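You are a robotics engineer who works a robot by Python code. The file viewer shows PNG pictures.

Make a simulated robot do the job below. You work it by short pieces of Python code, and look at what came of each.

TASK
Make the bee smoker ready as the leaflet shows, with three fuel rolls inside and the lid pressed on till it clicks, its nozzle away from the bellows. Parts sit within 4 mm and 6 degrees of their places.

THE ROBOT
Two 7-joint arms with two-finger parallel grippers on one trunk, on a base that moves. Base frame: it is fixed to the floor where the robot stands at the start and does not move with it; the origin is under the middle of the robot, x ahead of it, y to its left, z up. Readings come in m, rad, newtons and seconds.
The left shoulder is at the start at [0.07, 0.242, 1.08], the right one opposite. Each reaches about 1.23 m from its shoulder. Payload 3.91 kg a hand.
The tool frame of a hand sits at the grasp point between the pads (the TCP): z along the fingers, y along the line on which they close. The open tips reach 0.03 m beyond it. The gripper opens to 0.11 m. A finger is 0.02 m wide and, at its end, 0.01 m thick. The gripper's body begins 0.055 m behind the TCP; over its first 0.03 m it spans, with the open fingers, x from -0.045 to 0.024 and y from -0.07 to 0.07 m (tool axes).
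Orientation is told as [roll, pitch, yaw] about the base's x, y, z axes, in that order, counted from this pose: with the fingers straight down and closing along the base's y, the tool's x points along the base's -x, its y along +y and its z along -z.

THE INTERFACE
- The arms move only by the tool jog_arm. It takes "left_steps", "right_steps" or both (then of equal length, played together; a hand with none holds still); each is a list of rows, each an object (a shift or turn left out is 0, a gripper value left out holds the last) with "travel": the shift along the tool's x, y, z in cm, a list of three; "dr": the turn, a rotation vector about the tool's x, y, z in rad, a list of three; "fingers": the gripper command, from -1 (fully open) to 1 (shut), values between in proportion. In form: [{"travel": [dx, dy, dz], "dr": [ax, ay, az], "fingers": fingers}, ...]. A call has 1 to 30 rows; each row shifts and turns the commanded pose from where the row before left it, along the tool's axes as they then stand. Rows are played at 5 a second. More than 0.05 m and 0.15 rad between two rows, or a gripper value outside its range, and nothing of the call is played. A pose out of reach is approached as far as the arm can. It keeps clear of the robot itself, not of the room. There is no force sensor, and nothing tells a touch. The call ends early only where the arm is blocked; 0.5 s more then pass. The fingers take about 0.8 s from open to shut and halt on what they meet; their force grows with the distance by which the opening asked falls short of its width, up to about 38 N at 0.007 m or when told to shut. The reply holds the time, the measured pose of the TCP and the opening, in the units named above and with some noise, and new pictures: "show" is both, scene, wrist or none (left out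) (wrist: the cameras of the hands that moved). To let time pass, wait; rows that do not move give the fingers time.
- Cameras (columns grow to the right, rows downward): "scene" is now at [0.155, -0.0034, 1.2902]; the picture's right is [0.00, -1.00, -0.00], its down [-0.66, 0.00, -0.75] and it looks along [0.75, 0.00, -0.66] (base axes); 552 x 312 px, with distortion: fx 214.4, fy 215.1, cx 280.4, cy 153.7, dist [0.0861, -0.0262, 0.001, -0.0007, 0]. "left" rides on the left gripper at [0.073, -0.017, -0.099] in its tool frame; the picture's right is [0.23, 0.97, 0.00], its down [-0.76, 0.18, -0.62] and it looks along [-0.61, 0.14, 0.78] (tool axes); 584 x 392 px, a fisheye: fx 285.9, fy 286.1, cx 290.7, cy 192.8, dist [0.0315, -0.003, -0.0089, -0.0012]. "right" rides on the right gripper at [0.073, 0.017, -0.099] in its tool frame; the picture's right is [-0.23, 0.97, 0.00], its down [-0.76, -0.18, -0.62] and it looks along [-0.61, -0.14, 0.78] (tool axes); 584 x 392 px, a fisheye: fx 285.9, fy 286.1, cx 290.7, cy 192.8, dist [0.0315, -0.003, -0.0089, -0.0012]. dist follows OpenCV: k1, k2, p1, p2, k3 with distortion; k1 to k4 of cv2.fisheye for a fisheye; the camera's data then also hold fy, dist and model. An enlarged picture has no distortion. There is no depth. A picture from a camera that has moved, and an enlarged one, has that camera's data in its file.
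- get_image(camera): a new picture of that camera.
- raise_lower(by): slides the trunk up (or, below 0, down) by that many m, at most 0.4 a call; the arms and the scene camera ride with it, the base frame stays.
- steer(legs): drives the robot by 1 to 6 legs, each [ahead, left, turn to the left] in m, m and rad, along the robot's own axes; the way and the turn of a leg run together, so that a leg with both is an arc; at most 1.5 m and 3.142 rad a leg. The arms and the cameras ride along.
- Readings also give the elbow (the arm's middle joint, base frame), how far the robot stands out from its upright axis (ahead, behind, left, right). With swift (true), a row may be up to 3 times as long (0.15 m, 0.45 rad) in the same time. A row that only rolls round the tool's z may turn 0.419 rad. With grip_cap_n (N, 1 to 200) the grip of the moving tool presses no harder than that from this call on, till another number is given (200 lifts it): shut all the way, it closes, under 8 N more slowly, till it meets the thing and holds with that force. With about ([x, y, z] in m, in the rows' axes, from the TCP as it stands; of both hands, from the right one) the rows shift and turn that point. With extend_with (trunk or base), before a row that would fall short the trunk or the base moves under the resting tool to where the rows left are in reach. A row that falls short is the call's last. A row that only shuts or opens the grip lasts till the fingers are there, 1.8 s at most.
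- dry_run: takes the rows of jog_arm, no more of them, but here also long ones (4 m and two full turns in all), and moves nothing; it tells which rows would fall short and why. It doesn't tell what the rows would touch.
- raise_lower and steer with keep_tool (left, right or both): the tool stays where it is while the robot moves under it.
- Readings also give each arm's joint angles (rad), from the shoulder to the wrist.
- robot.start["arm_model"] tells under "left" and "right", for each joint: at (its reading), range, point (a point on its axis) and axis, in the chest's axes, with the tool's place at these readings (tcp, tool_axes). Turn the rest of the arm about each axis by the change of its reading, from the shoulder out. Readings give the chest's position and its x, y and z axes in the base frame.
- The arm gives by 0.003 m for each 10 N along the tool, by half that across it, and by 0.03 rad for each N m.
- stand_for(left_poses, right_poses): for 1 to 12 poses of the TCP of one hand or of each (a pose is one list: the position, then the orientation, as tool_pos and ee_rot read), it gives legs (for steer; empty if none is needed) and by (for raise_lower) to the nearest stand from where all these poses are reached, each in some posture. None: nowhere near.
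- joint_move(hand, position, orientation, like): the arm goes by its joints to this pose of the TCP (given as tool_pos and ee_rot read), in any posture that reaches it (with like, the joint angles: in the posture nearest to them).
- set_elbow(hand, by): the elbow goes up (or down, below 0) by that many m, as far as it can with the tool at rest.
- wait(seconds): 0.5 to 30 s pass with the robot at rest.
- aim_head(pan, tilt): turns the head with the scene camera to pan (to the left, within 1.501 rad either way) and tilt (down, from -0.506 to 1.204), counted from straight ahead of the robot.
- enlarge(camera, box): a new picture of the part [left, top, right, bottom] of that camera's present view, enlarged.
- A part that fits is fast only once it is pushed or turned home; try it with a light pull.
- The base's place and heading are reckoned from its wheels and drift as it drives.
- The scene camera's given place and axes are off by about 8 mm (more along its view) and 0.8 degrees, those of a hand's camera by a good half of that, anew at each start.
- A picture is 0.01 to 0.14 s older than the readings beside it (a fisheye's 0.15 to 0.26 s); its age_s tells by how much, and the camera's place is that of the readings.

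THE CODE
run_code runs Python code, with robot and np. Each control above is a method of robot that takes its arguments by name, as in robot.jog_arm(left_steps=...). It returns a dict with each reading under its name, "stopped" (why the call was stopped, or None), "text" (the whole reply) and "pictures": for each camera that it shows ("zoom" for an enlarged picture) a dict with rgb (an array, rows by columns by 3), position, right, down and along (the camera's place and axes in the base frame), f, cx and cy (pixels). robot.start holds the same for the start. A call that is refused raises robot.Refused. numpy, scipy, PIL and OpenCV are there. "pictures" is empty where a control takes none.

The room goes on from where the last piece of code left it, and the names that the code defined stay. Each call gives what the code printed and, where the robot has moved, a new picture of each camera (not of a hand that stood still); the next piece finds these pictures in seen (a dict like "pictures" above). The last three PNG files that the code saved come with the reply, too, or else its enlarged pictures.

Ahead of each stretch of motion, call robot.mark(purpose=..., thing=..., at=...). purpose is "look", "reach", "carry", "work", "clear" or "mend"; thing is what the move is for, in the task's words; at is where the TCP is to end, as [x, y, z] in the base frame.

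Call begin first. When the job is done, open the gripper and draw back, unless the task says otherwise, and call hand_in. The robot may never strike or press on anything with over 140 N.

Request:
begin()

```text
The code runs in /workdir/runs/start0.
time_s: 0.0
left_tool_pos: [0.8996, 0.1238, 1.1589]
left_ee_rot: [0.002, 0.001, 0.001]
left_gripper_width: 0.1099
left_joint angles: [1.663, 0.449, -1.166, 1.309, 1.531, -2.016, 0.867]
left_elbow: [0.568, 0.4471, 1.1396]
right_tool_pos: [0.6409, -0.5058, 1.0817]
right_ee_rot: [-0.002, 0.002, -0.001]
right_gripper_width: 0.1099
right_joint angles: [1.339, 1.278, -0.894, 1.944, -1.47, 2.011, -2.477]
right_elbow: [0.2549, -0.7517, 1.0594]
trunk travel left (down, up): [-0.525, 0.415]
robot x, y, heading: [0.0013, -0.0039, 0.003]
stands out: [0.966, 0.27, 0.541, 0.846]
chest position: [0.0092, -0.0035, 1.0797]
chest axes: [[1.0, 0.0, -0.0096], [0.0, 1.0, 0.0028], [0.0096, -0.0028, 0.9999]]
head pan, tilt: [0.002, 0.709]
at 0 s; pictures: scene, right, left
```

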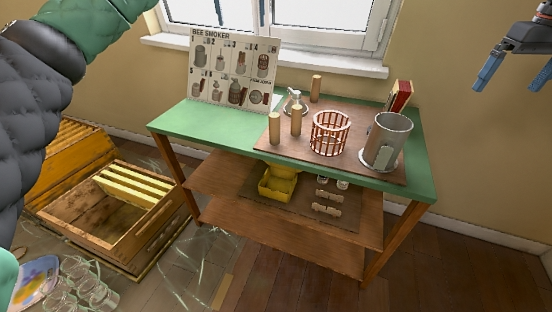

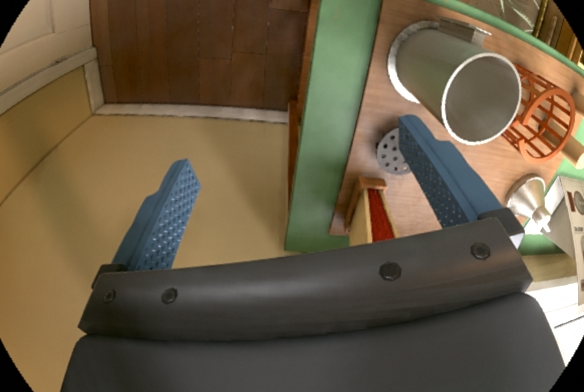

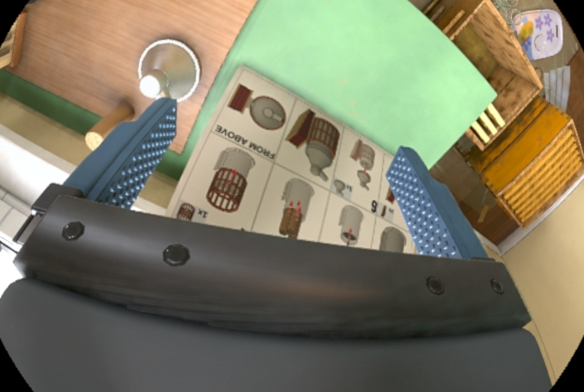

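```python
from PIL import Image
import cv2, os
print(robot.start.keys())
print(robot.start['arm_model'])
def save(p,name):
    Image.fromarray(p['rgb']).save(name)
r=robot.enlarge(camera='scene',box=[180,20,290,120]); z=r['pictures']['zoom']; print({k:v for k,v in z.items() if k!='rgb'}, z['rgb'].shape); save(z,'leaf.png')
r=robot.enlarge(camera='scene',box=[245,65,430,190]); z2=r['pictures']['zoom']; save(z2,'parts.png')
print(r['text'])
```

```text
dict_keys(['stopped', 'text', 'time_s', 'left_tool_pos', 'left_ee_rot', 'left_gripper_width', 'left_joint angles', 'left_elbow', 'right_tool_pos', 'right_ee_rot', 'right_gripper_width', 'right_joint angles', 'right_elbow', 'trunk travel left (down, up)', 'robot x, y, heading', 'stands out', 'chest position', 'chest axes', 'head pan, tilt', 'pictures', 'arm_model'])
{'left': {'at': [1.66295, 0.44855, -1.16571, 1.30952, 1.53013, -2.01533, 0.86743], 'range': [[-1.15192, 2.96706], [-0.40143, 2.56563], [-2.56563, 2.56563], [0.03491, 2.51327], [-2.86234, 2.86234], [-2.00713, 2.00713], [-3.00197, 3.00197]], 'point': [[0.0596, 0.1589, 0.0009], [0.0596, 0.2455, 0.0006], [0.2051, 0.3159, 0.0153], [0.5576, 0.4495, 0.0656], [0.6784, 0.3633, 0.1356], [0.8738, 0.1301, 0.2861], [0.8749, 0.1299, 0.2311]], 'axis': [[0.0, -1.0, 0.0028], [-0.1016, 0.0028, 0.9948], [-0.8964, -0.4339, -0.0904], [0.2634, -0.3577, -0.8959], [-0.5759, 0.6868, -0.4435], [-0.7626, -0.6468, -0.0115], [-0.0184, 0.004, 0.9998]], 'slides': [False, False, False, False, False, False, False], 'tcp': [0.8773, 0.1293, 0.0961], 'tool_axes': [[-0.9998, 0.0, -0.0184], [0.0, 1.0, -0.004], [0.0184, -0.004, -0.9998]]}, 'right': {'at': [1.33832, 1.2781, -0.89431, 1.94499, -1.46992, 2.01149, -2.47627], 'range': [[-1.15192, 2.96706], [-0.40143, 2.56563], [-2.56563, 2.56563], [0.03491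, 2.51327], [-2.86234, 2.86234], [-2.00713, 2.00713], [-3.00197, 3.00197]], 'point': [[0.0596, -0.1528, 0.0018], [0.0596, -0.2395, 0.002], [0.1052, -0.3948, -0.0079], [0.2439, -0.749, -0.0145], [0.3778, -0.6894, 0.0591], [0.6167, -0.4991, 0.2073], [0.6177, -0.4994, 0.1523]], 'axis': [[0.0, -1.0, 0.0028], [-0.221, -0.0027, -0.9753], [0.2814, -0.9577, -0.0611], [-0.4122, -0.1781, 0.8935], [0.7037, 0.5607, 0.4364], [-0.6173, 0.7866, -0.0152], [0.018, -0.0052, -0.9998]], 'slides': [False, False, False, False, False, False, False], 'tcp': [0.6201, -0.5001, 0.0173], 'tool_axes': [[-0.9998, -0.0001, -0.018], [0.0, 1.0, -0.0052], [0.018, -0.0052, -0.9998]]}}
{'position': array([ 0.155 , -0.0034,  1.2902]), 'right': array([ 0.0019, -1.    , -0.0028]), 'down': array([-0.6583,  0.0009, -0.7528]), 'along': array([ 0.7528,  0.0033, -0.6583]), 'f': 696.1, 'cx': 420.2, 'cy': 421.5, 'age_s': 0.033} (315, 552, 3)
2.56 times; it has an f, cx and cy of its own
at 0 s; pictures: leaf.png, parts.png
```

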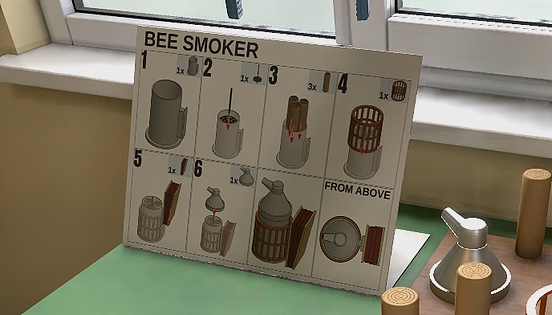

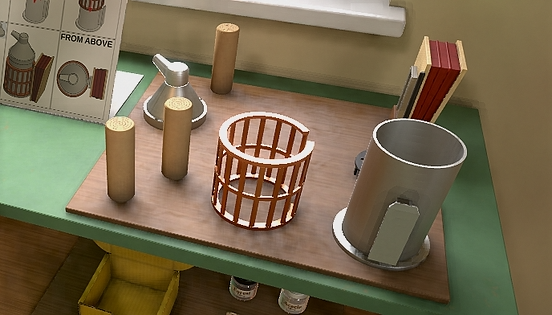

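```python
def zoom(cam,box,name=None,up=2):
    r=robot.enlarge(camera=cam,box=box); z=r['pictures']['zoom']
    if name:
        im=Image.fromarray(z['rgb']); im=im.resize((im.width*up,im.height*up),Image.LANCZOS); im.save(name)
    return z
zoom('scene',[185,32,240,74],'a.png')
zoom('scene',[228,36,283,82],'b.png')
zoom('scene',[183,66,240,108],'c.png')
```

```text
at 0 s; pictures: a.png, b.png, c.png
```

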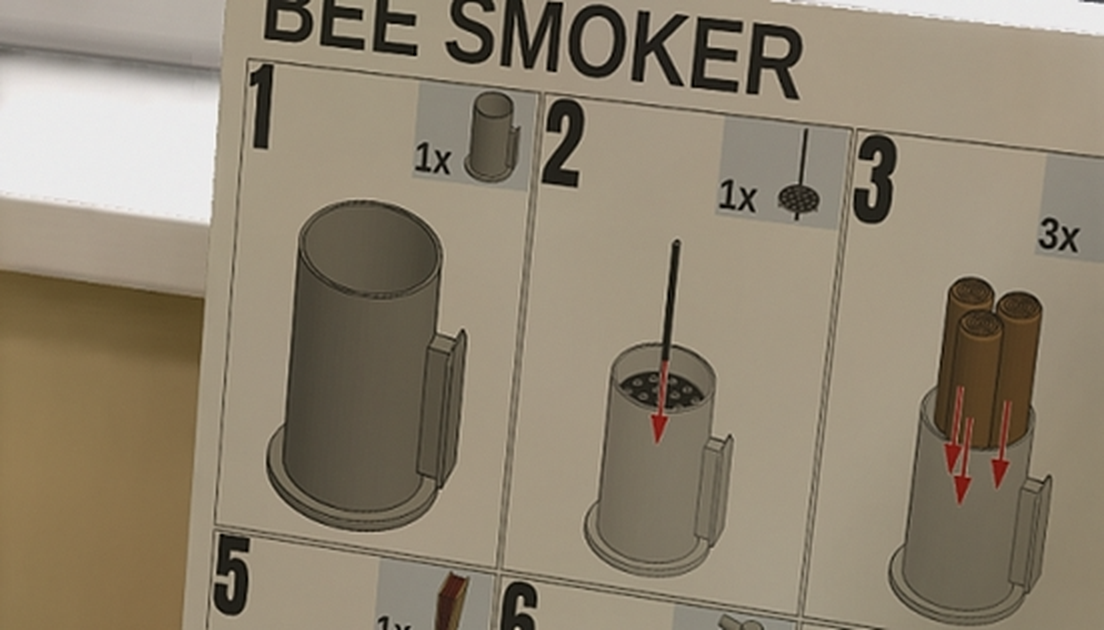

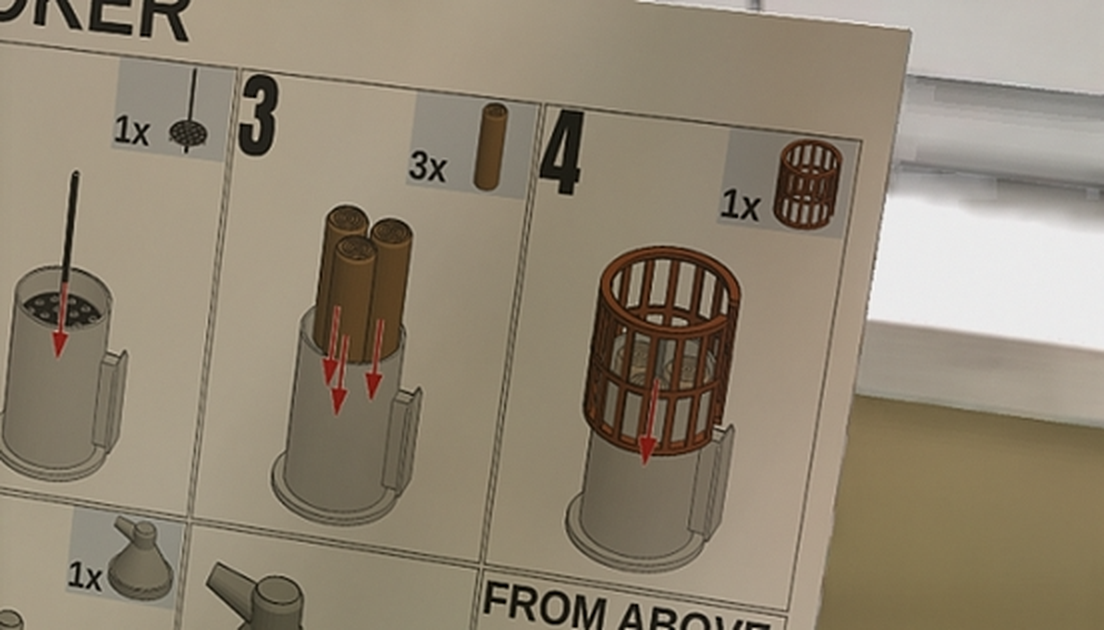

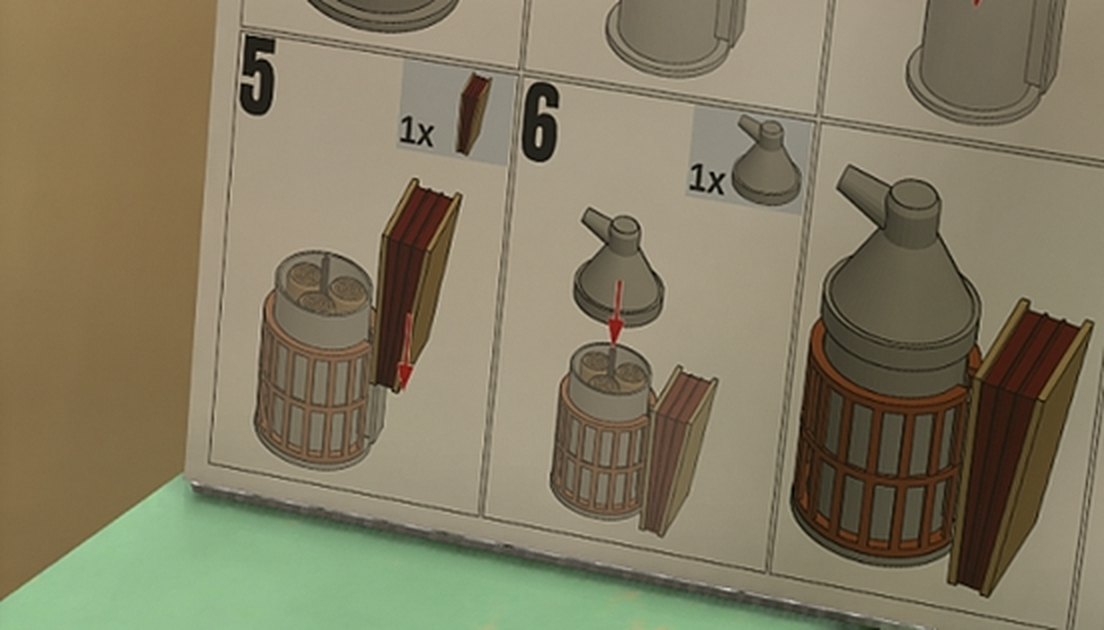

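```python
zoom('scene',[222,72,280,114],'a.png')
zoom('left',[180,55,410,255],'b.png')
zoom('right',[340,10,584,260],'c.png')
```

```text
at 0 s; pictures: a.png, b.png, c.png
```

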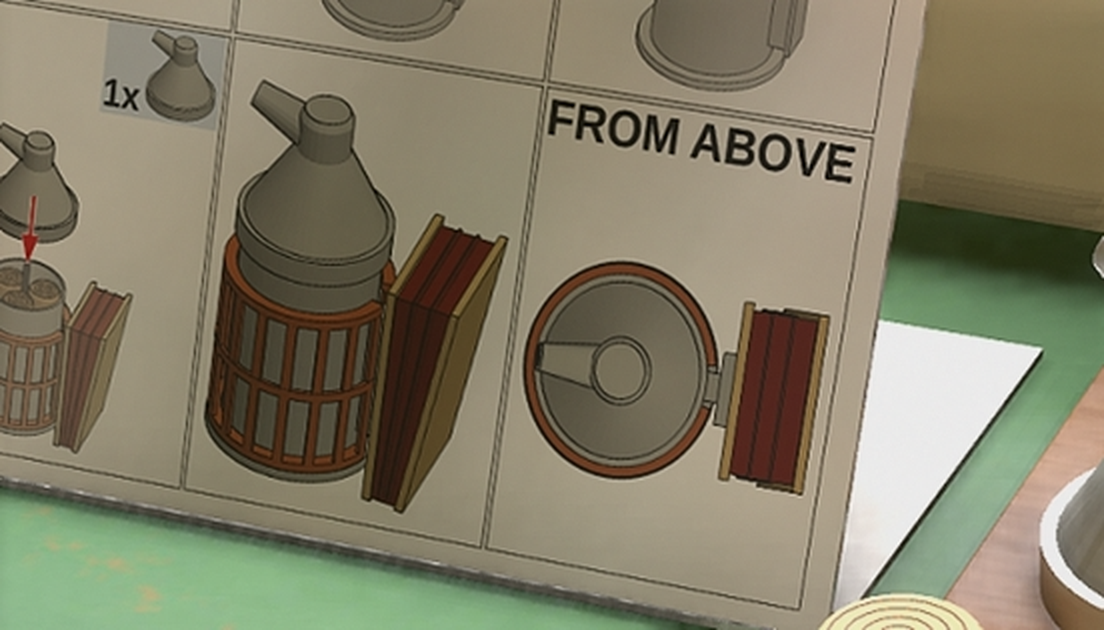

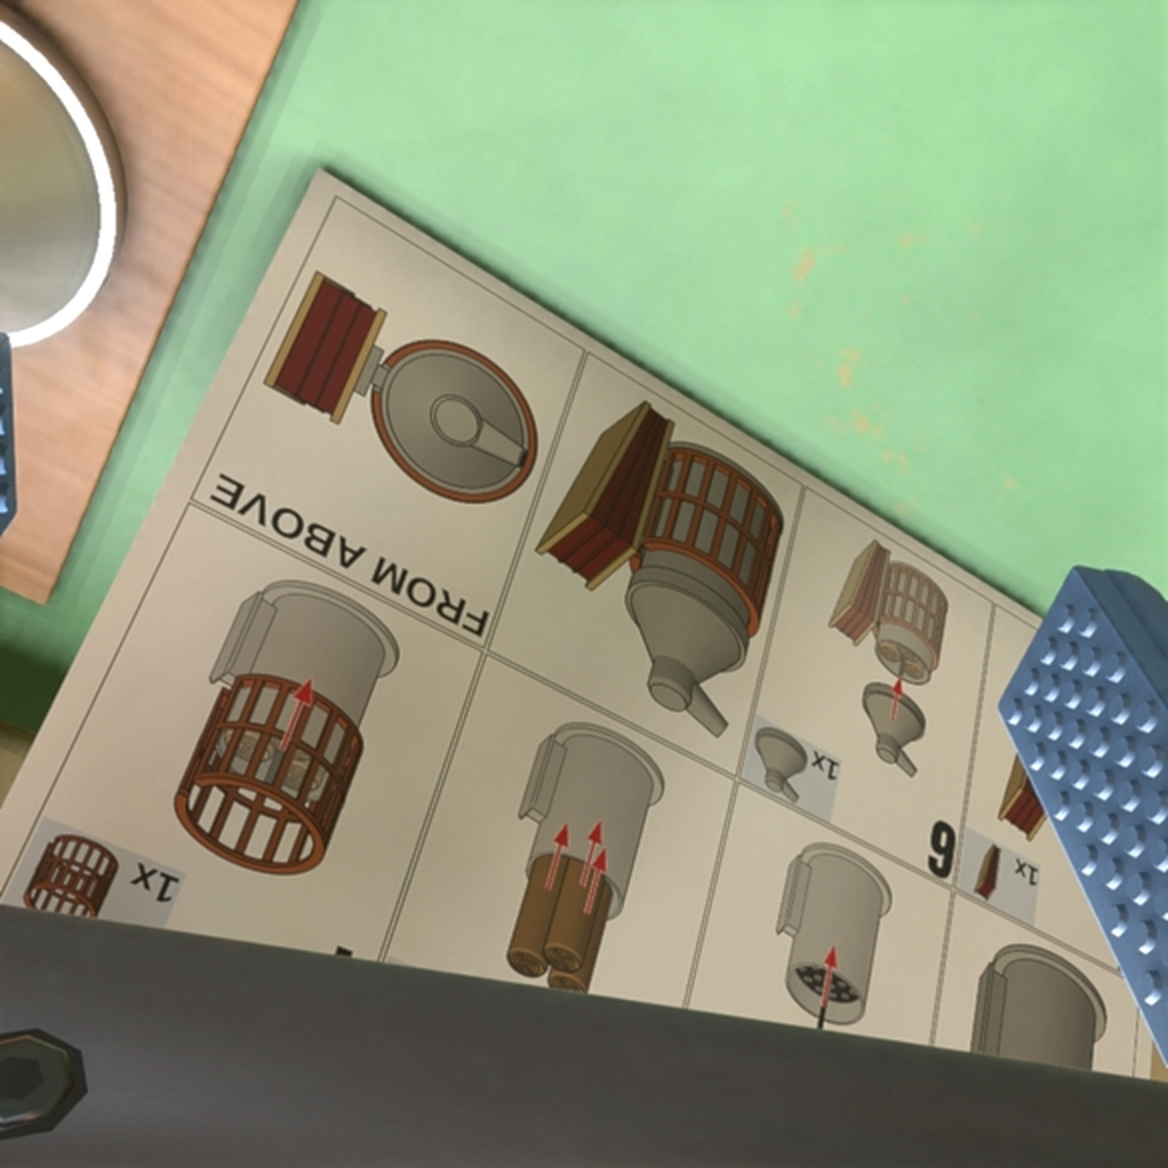

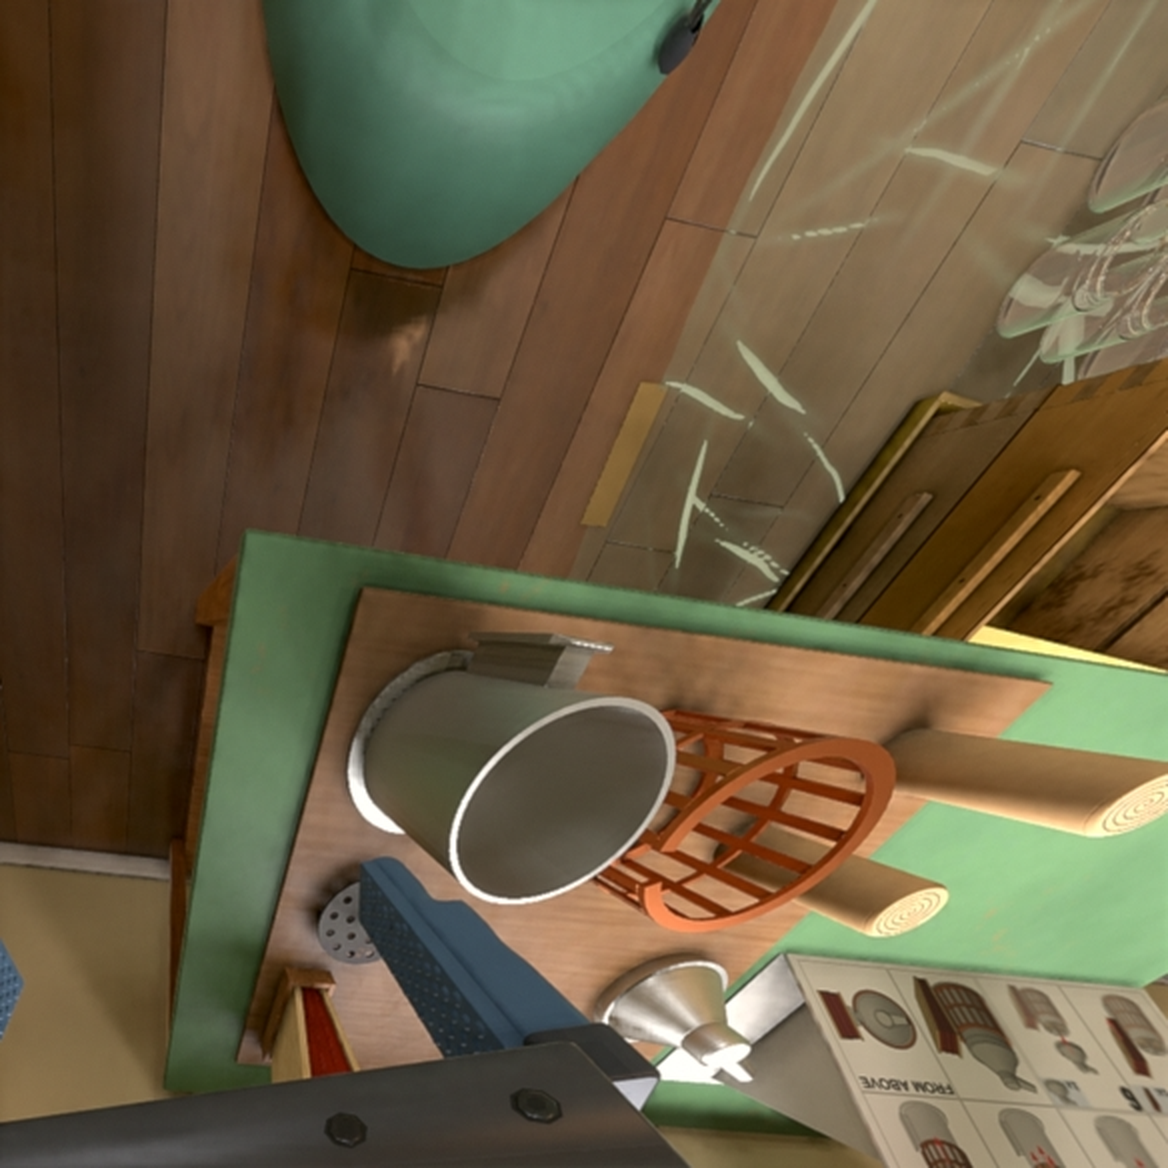

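```python
zA=zoom('scene',[335,105,435,180],'a.png')
zB=zoom('scene',[295,103,365,163],'b.png')
zC=zoom('scene',[360,72,430,130],'c.png')
for k in ['scene','left','right']:
    print(k,{a:b for a,b in robot.start['pictures'][k].items() if a!='rgb'})
```

```text
scene {'position': array([ 0.155 , -0.0034,  1.2902]), 'right': array([ 0.0019, -1.    , -0.0028]), 'down': array([-0.6583,  0.0009, -0.7528]), 'along': array([ 0.7528,  0.0033, -0.6583]), 'f': 214.4, 'cx': 280.4, 'cy': 153.7, 'fy': 215.1, 'dist': array([ 0.0861, -0.0262,  0.001 , -0.0007,  0.    ]), 'model': 'radial', 'age_s': 0.033}
left {'position': array([0.8251, 0.1045, 1.2574]), 'right': array([-2.277e-01,  9.737e-01,  9.000e-04]), 'down': array([0.7621, 0.1776, 0.6226]), 'along': array([ 0.6061,  0.1424, -0.7825]), 'f': 285.9, 'cx': 290.7, 'cy': 192.8, 'fy': 286.1, 'dist': array([ 0.0315, -0.003 , -0.0089, -0.0012]), 'model': 'fisheye', 'age_s': 0.215}
right {'position': array([ 0.5672, -0.4891,  1.179 ]), 'right': array([0.2282, 0.9736, 0.    ]), 'down': array([ 0.7627, -0.1787,  0.6216]), 'along': array([ 0.6053, -0.1419, -0.7832]), 'f': 285.9, 'cx': 290.7, 'cy': 192.8, 'fy': 286.1, 'dist': array([ 0.0315, -0.003 , -0.0089, -0.0012]), 'model': 'fisheye', 'age_s': 0.193}
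at 0 s; pictures: a.png, b.png, c.png
```

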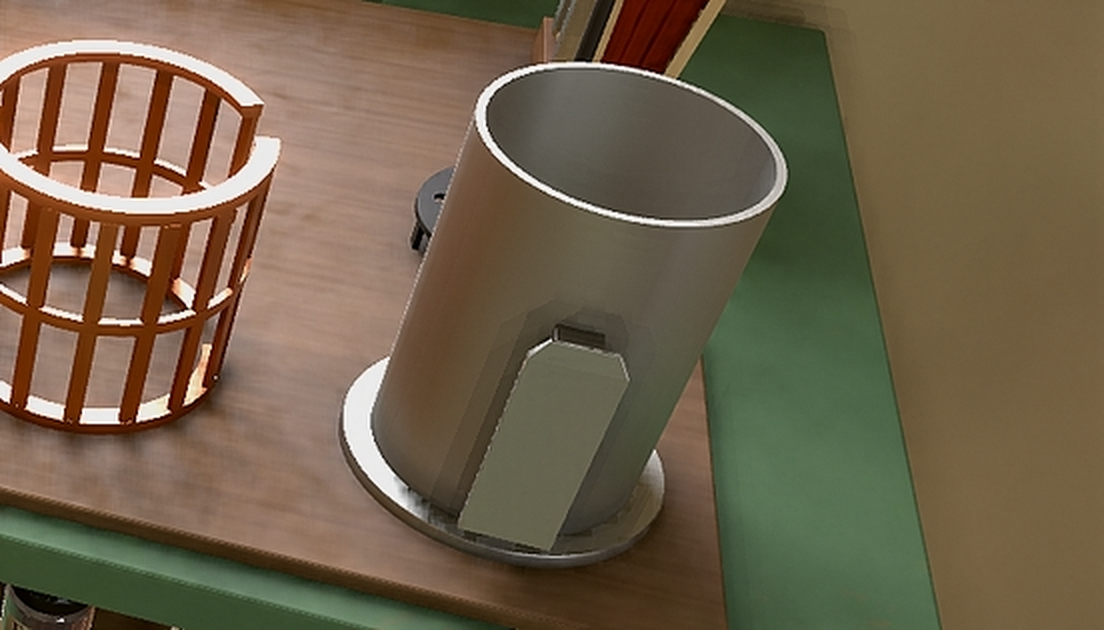

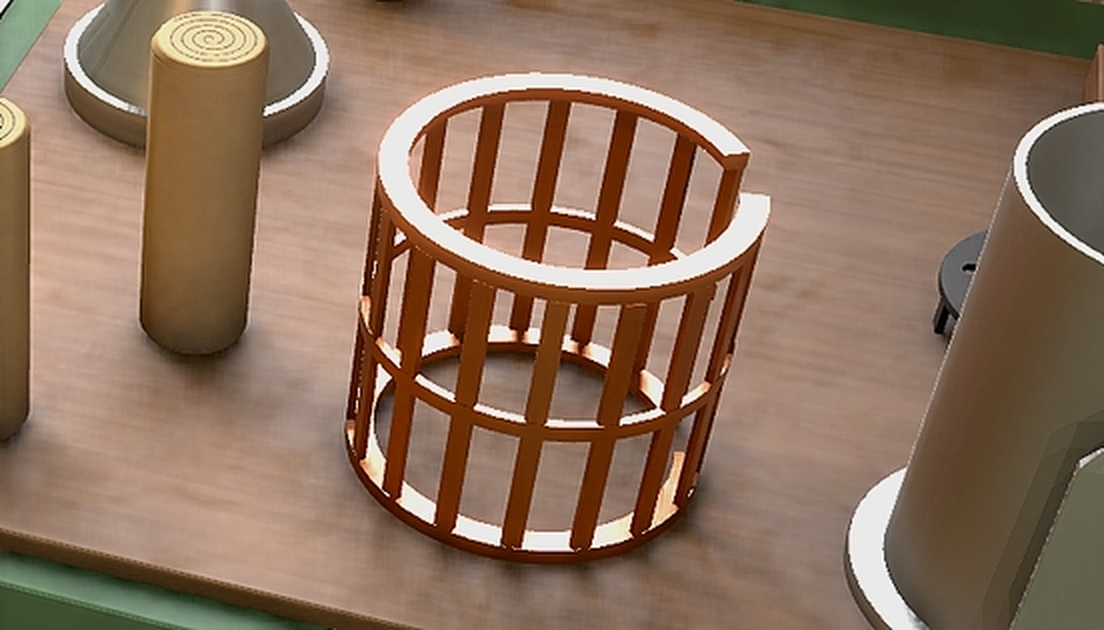

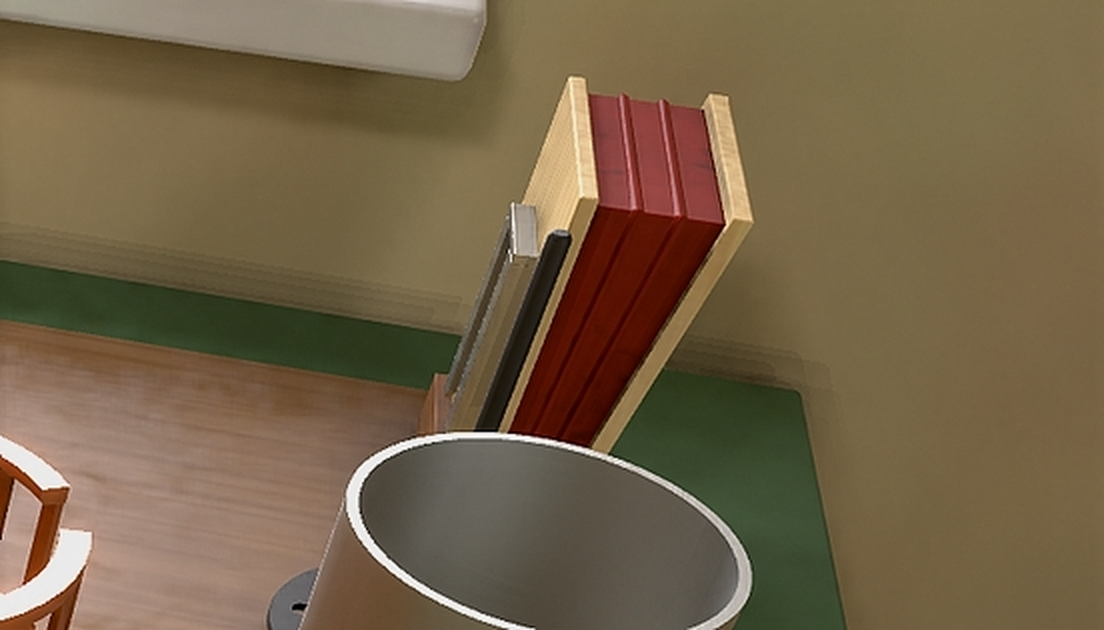

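```python
from scipy.spatial.transform import Rotation as Rot
from scipy.optimize import least_squares
np.set_printoptions(precision=4,suppress=True,linewidth=160)
def camR(p): return np.array([p['right'],p['down'],p['along']])
def proj(p,X):
    X=np.atleast_2d(np.array(X,float)); c=(X-p['position'])@camR(p).T
    f=p['f']; fy=p.get('fy',f); m=p.get('model')
    x=c[:,0]/c[:,2]; y=c[:,1]/c[:,2]
    if m=='fisheye':
        r=np.hypot(c[:,0],c[:,1]); th=np.arctan2(r,c[:,2]); k=p['dist']
        td=th*(1+k[0]*th**2+k[1]*th**4+k[2]*th**6+k[3]*th**8)
        x=c[:,0]/np.maximum(r,1e-12)*td; y=c[:,1]/np.maximum(r,1e-12)*td
    elif m=='radial':
        k1,k2,p1,p2,k3=p['dist']; r2=x*x+y*y; s=1+k1*r2+k2*r2**2+k3*r2**3
        x,y=x*s+2*p1*x*y+p2*(r2+2*x*x), y*s+p1*(r2+2*y*y)+2*p2*x*y
    return np.stack([f*x+p['cx'],fy*y+p['cy']],1)
def ray(p,u,v):
    f=p['f']; fy=p.get('fy',f); m=p.get('model')
    K=np.array([[f,0,p['cx']],[0,fy,p['cy']],[0,0,1.]])
    pt=np.array([[[u,v]]],float)
    if m=='fisheye': x,y=cv2.fisheye.undistortPoints(pt,K,np.array(p['dist']))[0,0]
    elif m=='radial': x,y=cv2.undistortPoints(pt,K,np.array(p['dist']))[0,0]
    else: x,y=(u-p['cx'])/f,(v-p['cy'])/fy
    d=camR(p).T@np.array([x,y,1.]); return d/np.linalg.norm(d)
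def up(u,v,s=2): return ((u+.5)/s-.5,(v+.5)/s-.5)
def onz(p,uv,z):
    d=ray(p,*uv); return p['position']+d*(z-p['position'][2])/d[2]
def tri(*obs):
    A=np.zeros((3,3)); b=np.zeros(3)
    for p,uv in obs:
        d=ray(p,*uv); M=np.eye(3)-np.outer(d,d); A+=M; b+=M@p['position']
    X=np.linalg.solve(A,b)
    return X,[float(np.round(np.linalg.norm(np.cross(X-p['position'],ray(p,*uv))),4)) for p,uv in obs]
S0=robot.start['pictures']
zR1=zoom('right',[375,10,535,160],'a.png')
zR2=zoom('right',[460,50,584,175],'b.png')
zL1=zoom('left',[70,25,220,165],'c.png')
print({k:v for k,v in zR1.items() if k!='rgb'})
```

```text
{'position': array([ 0.5672, -0.4891,  1.179 ]), 'right': array([0.2282, 0.9736, 0.    ]), 'down': array([ 0.7627, -0.1787,  0.6216]), 'along': array([ 0.6053, -0.1419, -0.7832]), 'f': 537.0, 'cx': -163.6, 'cy': 603.0, 'age_s': 0.193}
at 0 s; pictures: a.png, b.png, c.png
```

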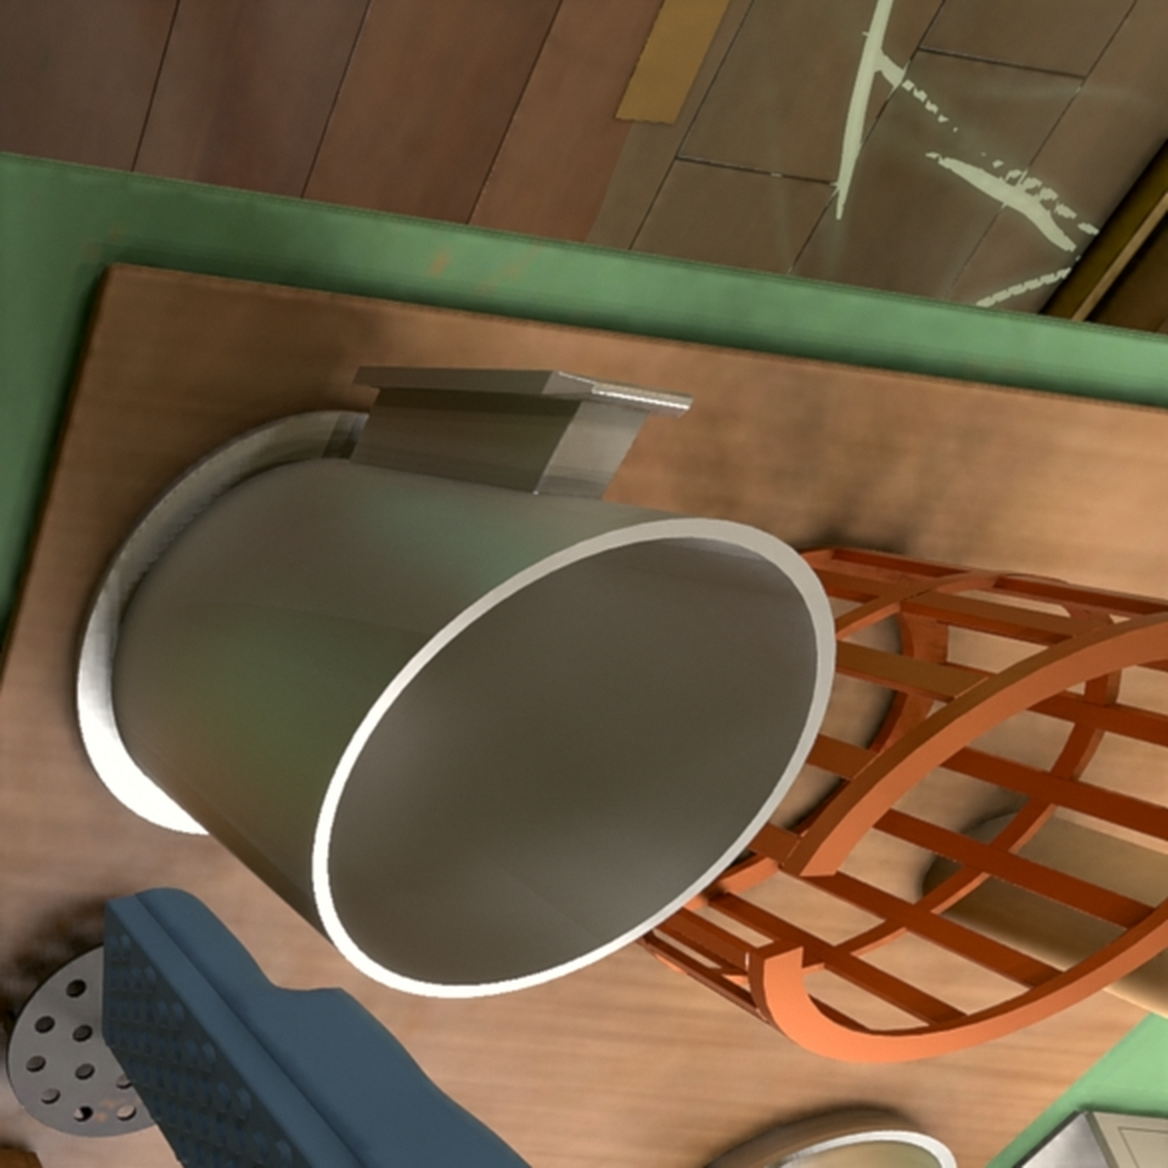

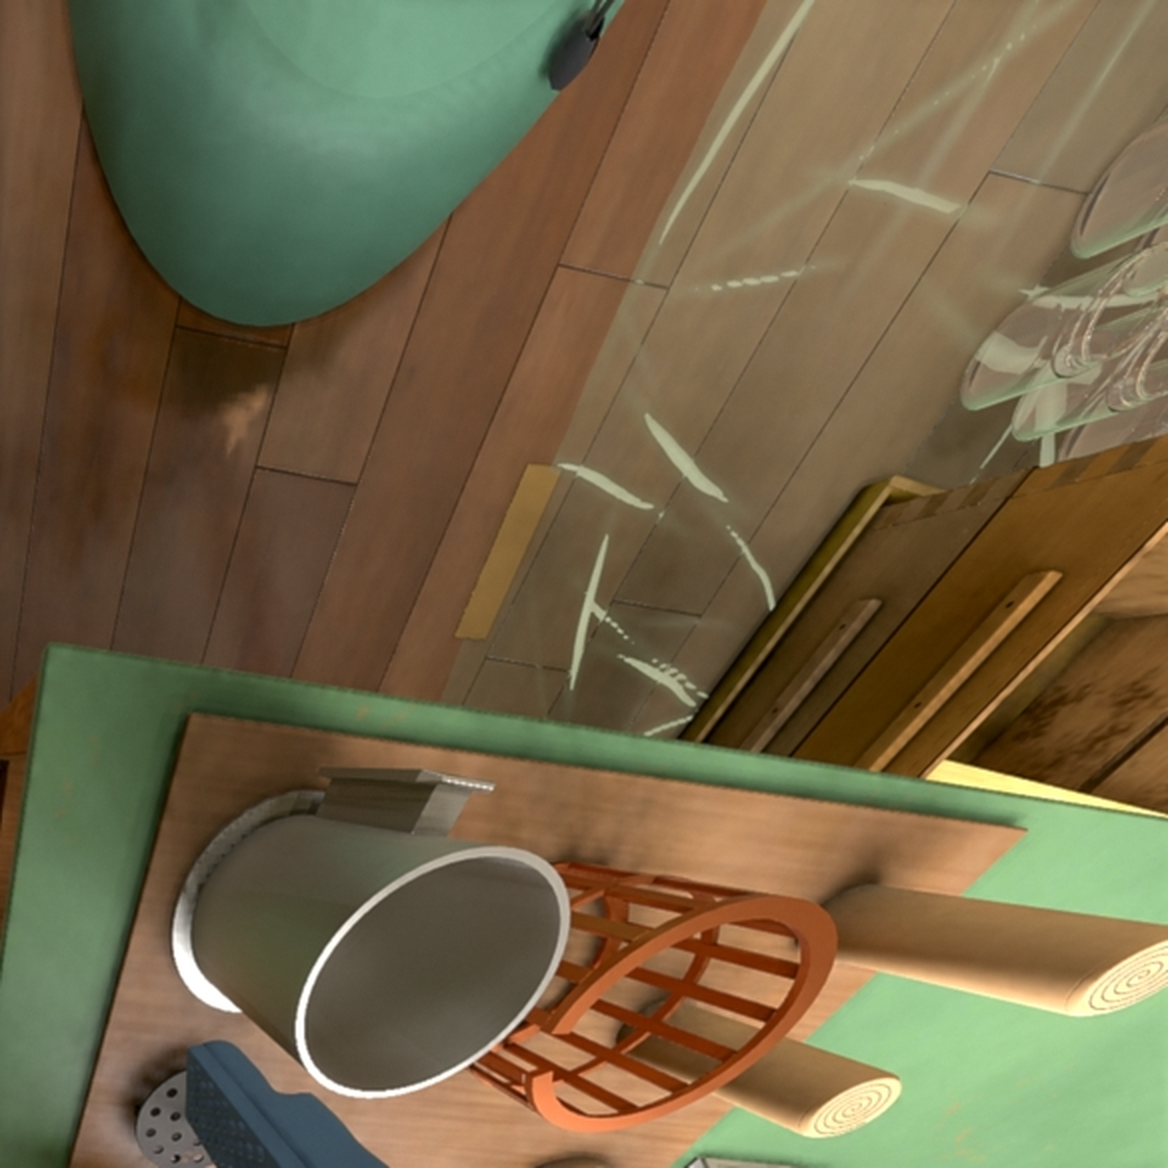

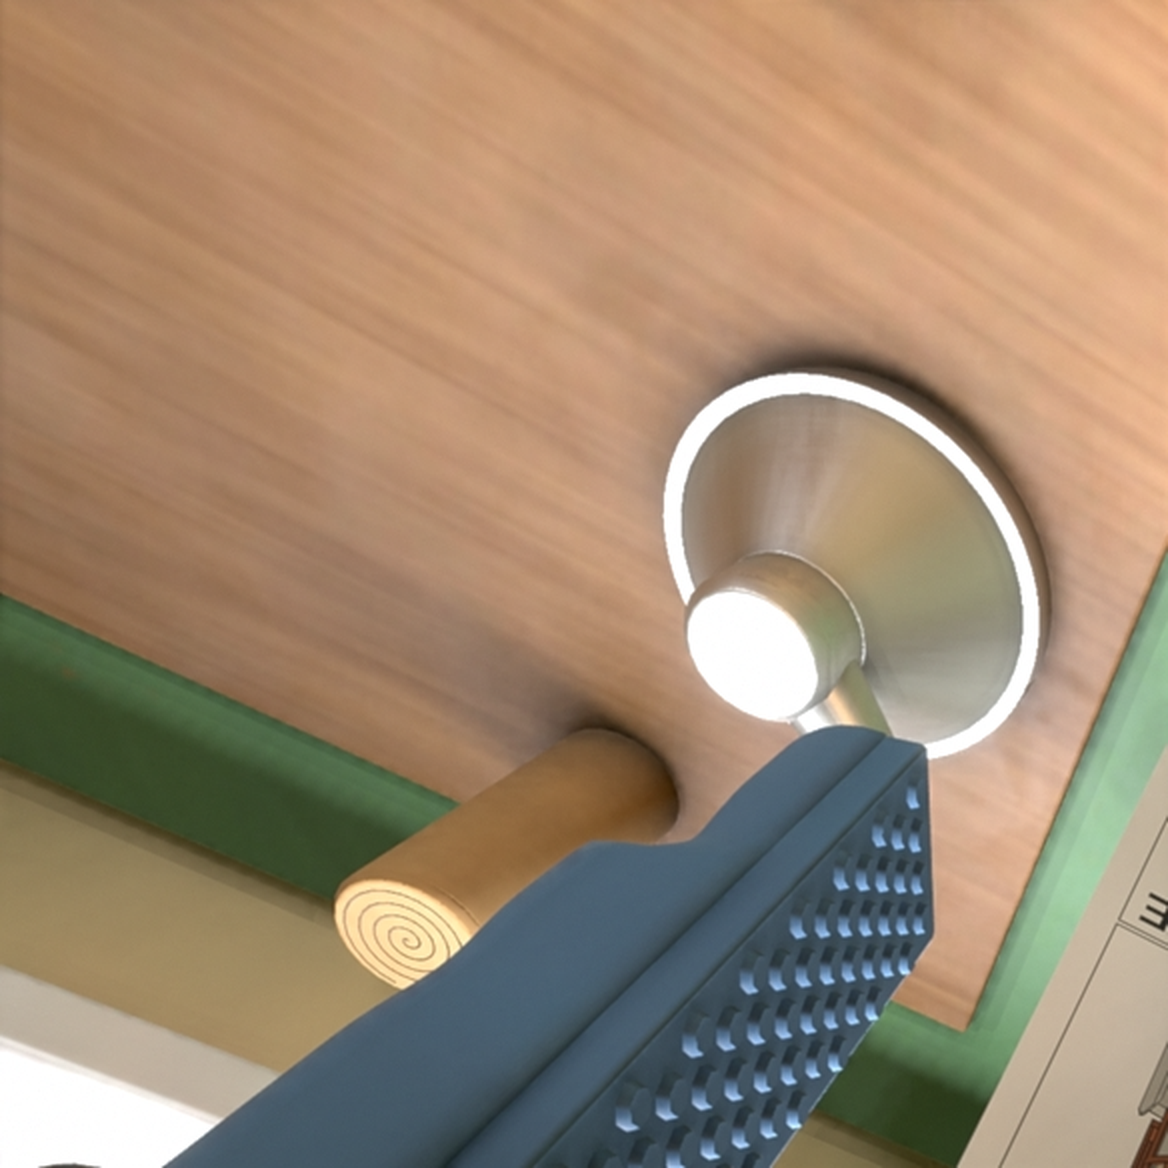

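```python
print('corner NR',tri((zR1,up(111,264)),(z2,(449,302))))
print('corner NL',tri((zR2,up(1027,829)),(z2,(66,210))))
print('roll1',tri((zR2,up(1140,979)),(z2,(120.5,123))))
print('roll2',tri((zR2,up(856,1106)),(zB,up(211,39))))
print('roll3',tri((zL1,up(408,938)),(z2,(227.5,28))))
print('lid',tri((zL1,up(752,655)),(z2,(177,67))))
print('cage gap near',tri((zR1,up(836,874)),(zB,up(741,195))), tri((zR1,up(801,875)),(zB,up(769,197))))
print('cage gap far',tri((zR1,up(802,949)),(zB,up(725,156))), tri((zR1,up(766,958)),(zB,up(749,153))))
def fitcirc(obs,x0):
    def res(x):
        o=[]
        for p,pts in obs:
            for uv in pts:
                X=onz(p,uv,x[2]); o.append(np.hypot(X[0]-x[0],X[1]-x[1])-x[3])
        return np.array(o)
    s=least_squares(res,x0); return s.x,np.abs(s.fun).max()
print('can rim outer',fitcirc([(zR1,[up(*a) for a in [(313,870),(450,997),(835,660),(700,518),(500,583),(640,937),(370,708),(770,820)]]),(zA,[up(*a) for a in [(475,115),(570,61),(788,175),(690,227),(530,186),(700,88)]])],[.6,-.3,.9,.05]))
print('can rim inner',fitcirc([(zR1,[up(*a) for a in [(328,870),(450,984),(818,660),(700,535)]]),(zA,[up(*a) for a in [(486,115),(570,67),(779,175),(690,220)]])],[.6,-.3,.9,.05]))
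print('rail', tri((zR1,up(553,371)),(zA,up(629,380))), tri((zR1,up(692,396)),(zA,up(526,358))), tri((zR1,up(360,367)),(zA,up(553,549))))
```

```text
corner NR (array([ 0.5767, -0.3693,  0.7958]), [0.0015, 0.0015])
corner NL (array([0.7376, 0.0949, 0.7984]), [0.0045, 0.0045])
roll1 (array([0.7683, 0.0174, 0.9178]), [0.0052, 0.0052])
roll2 (array([ 0.8169, -0.0604,  0.9181]), [0.006, 0.006])
roll3 (array([ 1.0539, -0.149 ,  0.9297]), [0.0055, 0.0055])
lid (array([ 0.9659, -0.0618,  0.9041]), [0.0043, 0.0043])
cage gap near (array([ 0.7411, -0.2181,  0.9095]), [0.0035, 0.0035]) (array([ 0.7397, -0.2265,  0.9094]), [0.0038, 0.0038])
cage gap far (array([ 0.7626, -0.2181,  0.9097]), [0.0037, 0.0037]) (array([ 0.7639, -0.2261,  0.9096]), [0.0041, 0.0041])
can rim outer (array([ 0.6811, -0.3244,  0.9493,  0.0495]), np.float64(0.00575021718108068))
can rim inner (array([ 0.6815, -0.3229,  0.9502,  0.0461]), np.float64(0.0037808562066085002))
rail (array([ 0.6124, -0.3128,  0.9003]), [0.0018, 0.0018]) (array([ 0.6238, -0.283 ,  0.8999]), [0.0021, 0.0021]) (array([ 0.6125, -0.3126,  0.8208]), [0.0019, 0.0019])
at 0 s; pictures: none, as the robot has not moved
```

```python
zR3=zoom('right',[335,120,435,245],'a.png')
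zS1=zoom('scene',[262,66,336,122],'b.png')
zR4=zoom('right',[500,165,565,240],'c.png')
```

```text
at 0 s; pictures: a.png, b.png, c.png
```

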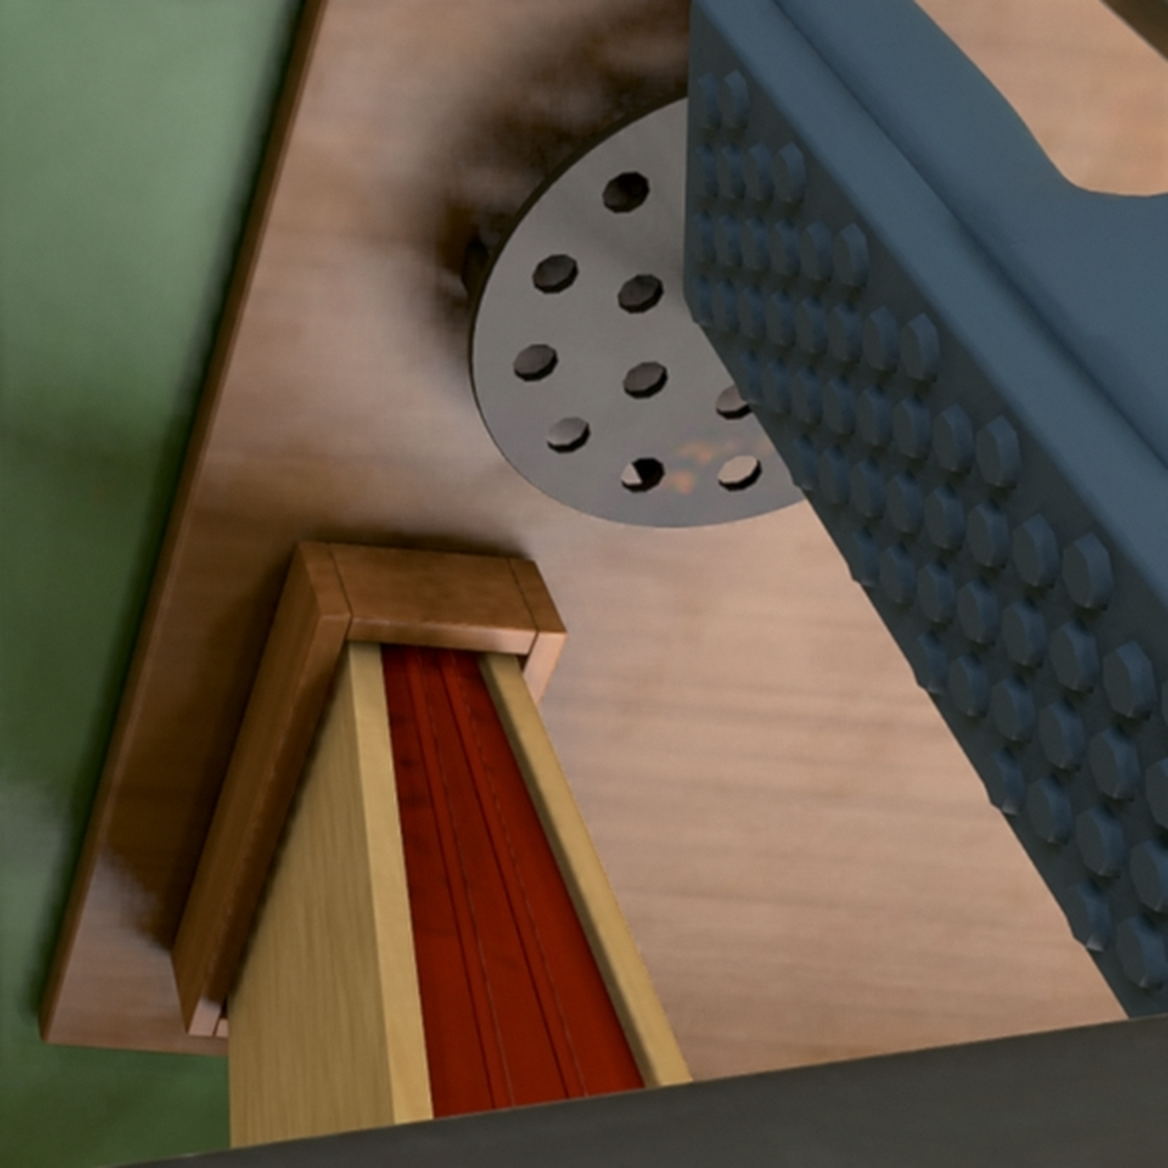

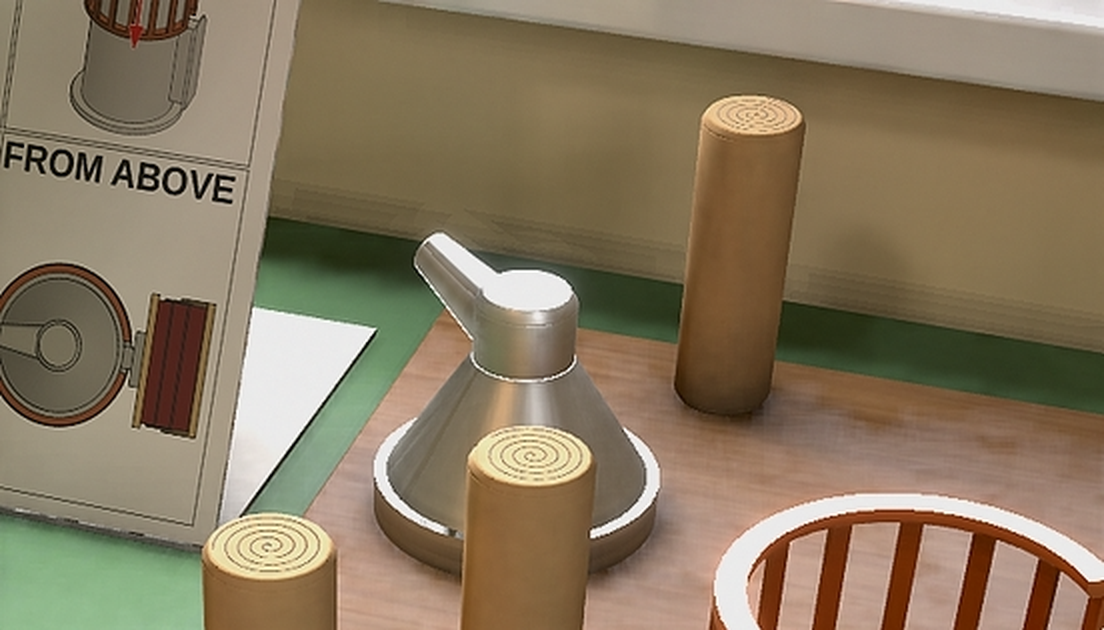

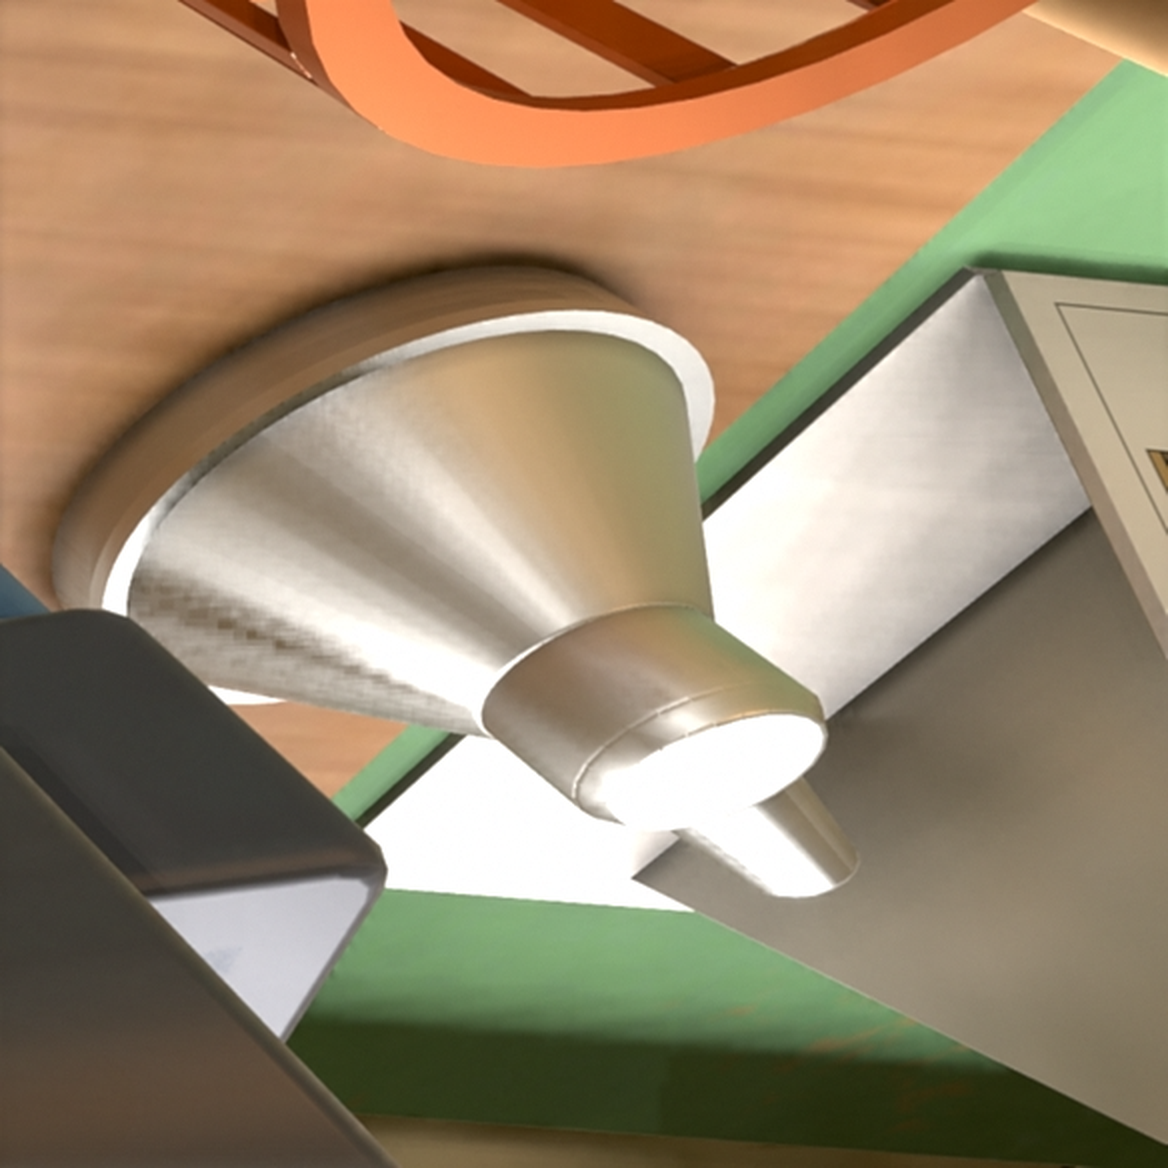

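```python
pts=[up(*a) for a in [(688,98),(560,170),(490,265),(473,355),(500,450),(580,512),(665,527),(805,499)]]
for z in (0.81,0.815,0.82):
    P=np.array([onz(zR3,p,z) for p in pts]); s=least_squares(lambda x:np.hypot(P[:,0]-x[0],P[:,1]-x[1])-x[2],[.8,-.35,.04]); print(z,s.x)
g=s.x
d=ray(zC,*up(560,233)); o=zC['position']; t=((g[:2]-o[:2])@d[:2])/(d[:2]@d[:2]); print('rod top',o+t*d)
for i in range(3):
    r=robot.get_image(camera='right'); print(r.keys(), r['pictures']['right']['position'], r['pictures']['right']['along'], r.get('right_tool_pos'))
print(r['text'])
R0=np.diag([-1.,1,-1])
def Rof(rpy): return Rot.from_euler('xyz',rpy).as_matrix()@R0
def rpyof(R): return Rot.from_matrix(R@R0.T).as_euler('xyz')
AM=robot.start['arm_model']
def fk(hand,q,cp,cA):
    m=AM[hand]; R=np.eye(3); t=np.zeros(3); pts=[]
    for i in range(7):
        a=np.array(m['axis'][i]); p=np.array(m['point'][i]); Ri=Rot.from_rotvec(a/np.linalg.norm(a)*(q[i]-m['at'][i])).as_matrix()
        pts.append(R@p+t)
        t=R@(p-Ri@p)+t; R=R@Ri
    C=np.array(cA).T
    return C@(R@np.array(m['tcp'])+t)+cp, C@R@np.array(m['tool_axes']).T, np.array(pts)@C.T+cp
st=robot.start
print(fk('right',st['right_joint angles'],np.array(st['chest position']),st['chest axes']))
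```

```text
0.81 [ 0.8131 -0.3657  0.0447]
0.815 [ 0.8097 -0.3674  0.0441]
0.82 [ 0.8064 -0.3691  0.0435]
rod top [ 0.8077 -0.3667  0.9736]
dict_keys(['stopped', 'text', 'taken', 'pictures']) [ 0.5672 -0.4891  1.179 ] [ 0.6053 -0.1419 -0.7832] None
dict_keys(['stopped', 'text', 'taken', 'pictures']) [ 0.5672 -0.4891  1.179 ] [ 0.6053 -0.1419 -0.7832] None
dict_keys(['stopped', 'text', 'taken', 'pictures']) [ 0.5672 -0.4891  1.179 ] [ 0.6053 -0.1419 -0.7832] None
taken
(array([ 0.6298, -0.5039,  1.0902]), array([[-1.    ,  0.0001,  0.0096],
       [ 0.0001,  1.    , -0.0017],
       [-0.0096, -0.0017, -0.9999]]), array([[ 0.0688, -0.1563,  1.0805],
       [ 0.0688, -0.243 ,  1.0805],
       [ 0.1143, -0.3983,  1.0697],
       [ 0.253 , -0.7524,  1.0609],
       [ 0.3876, -0.6932,  1.1335],
       [ 0.628 , -0.5036,  1.2802],
       [ 0.6285, -0.5037,  1.2252]]))
at 0 s; pictures: none, as the robot has not moved
```

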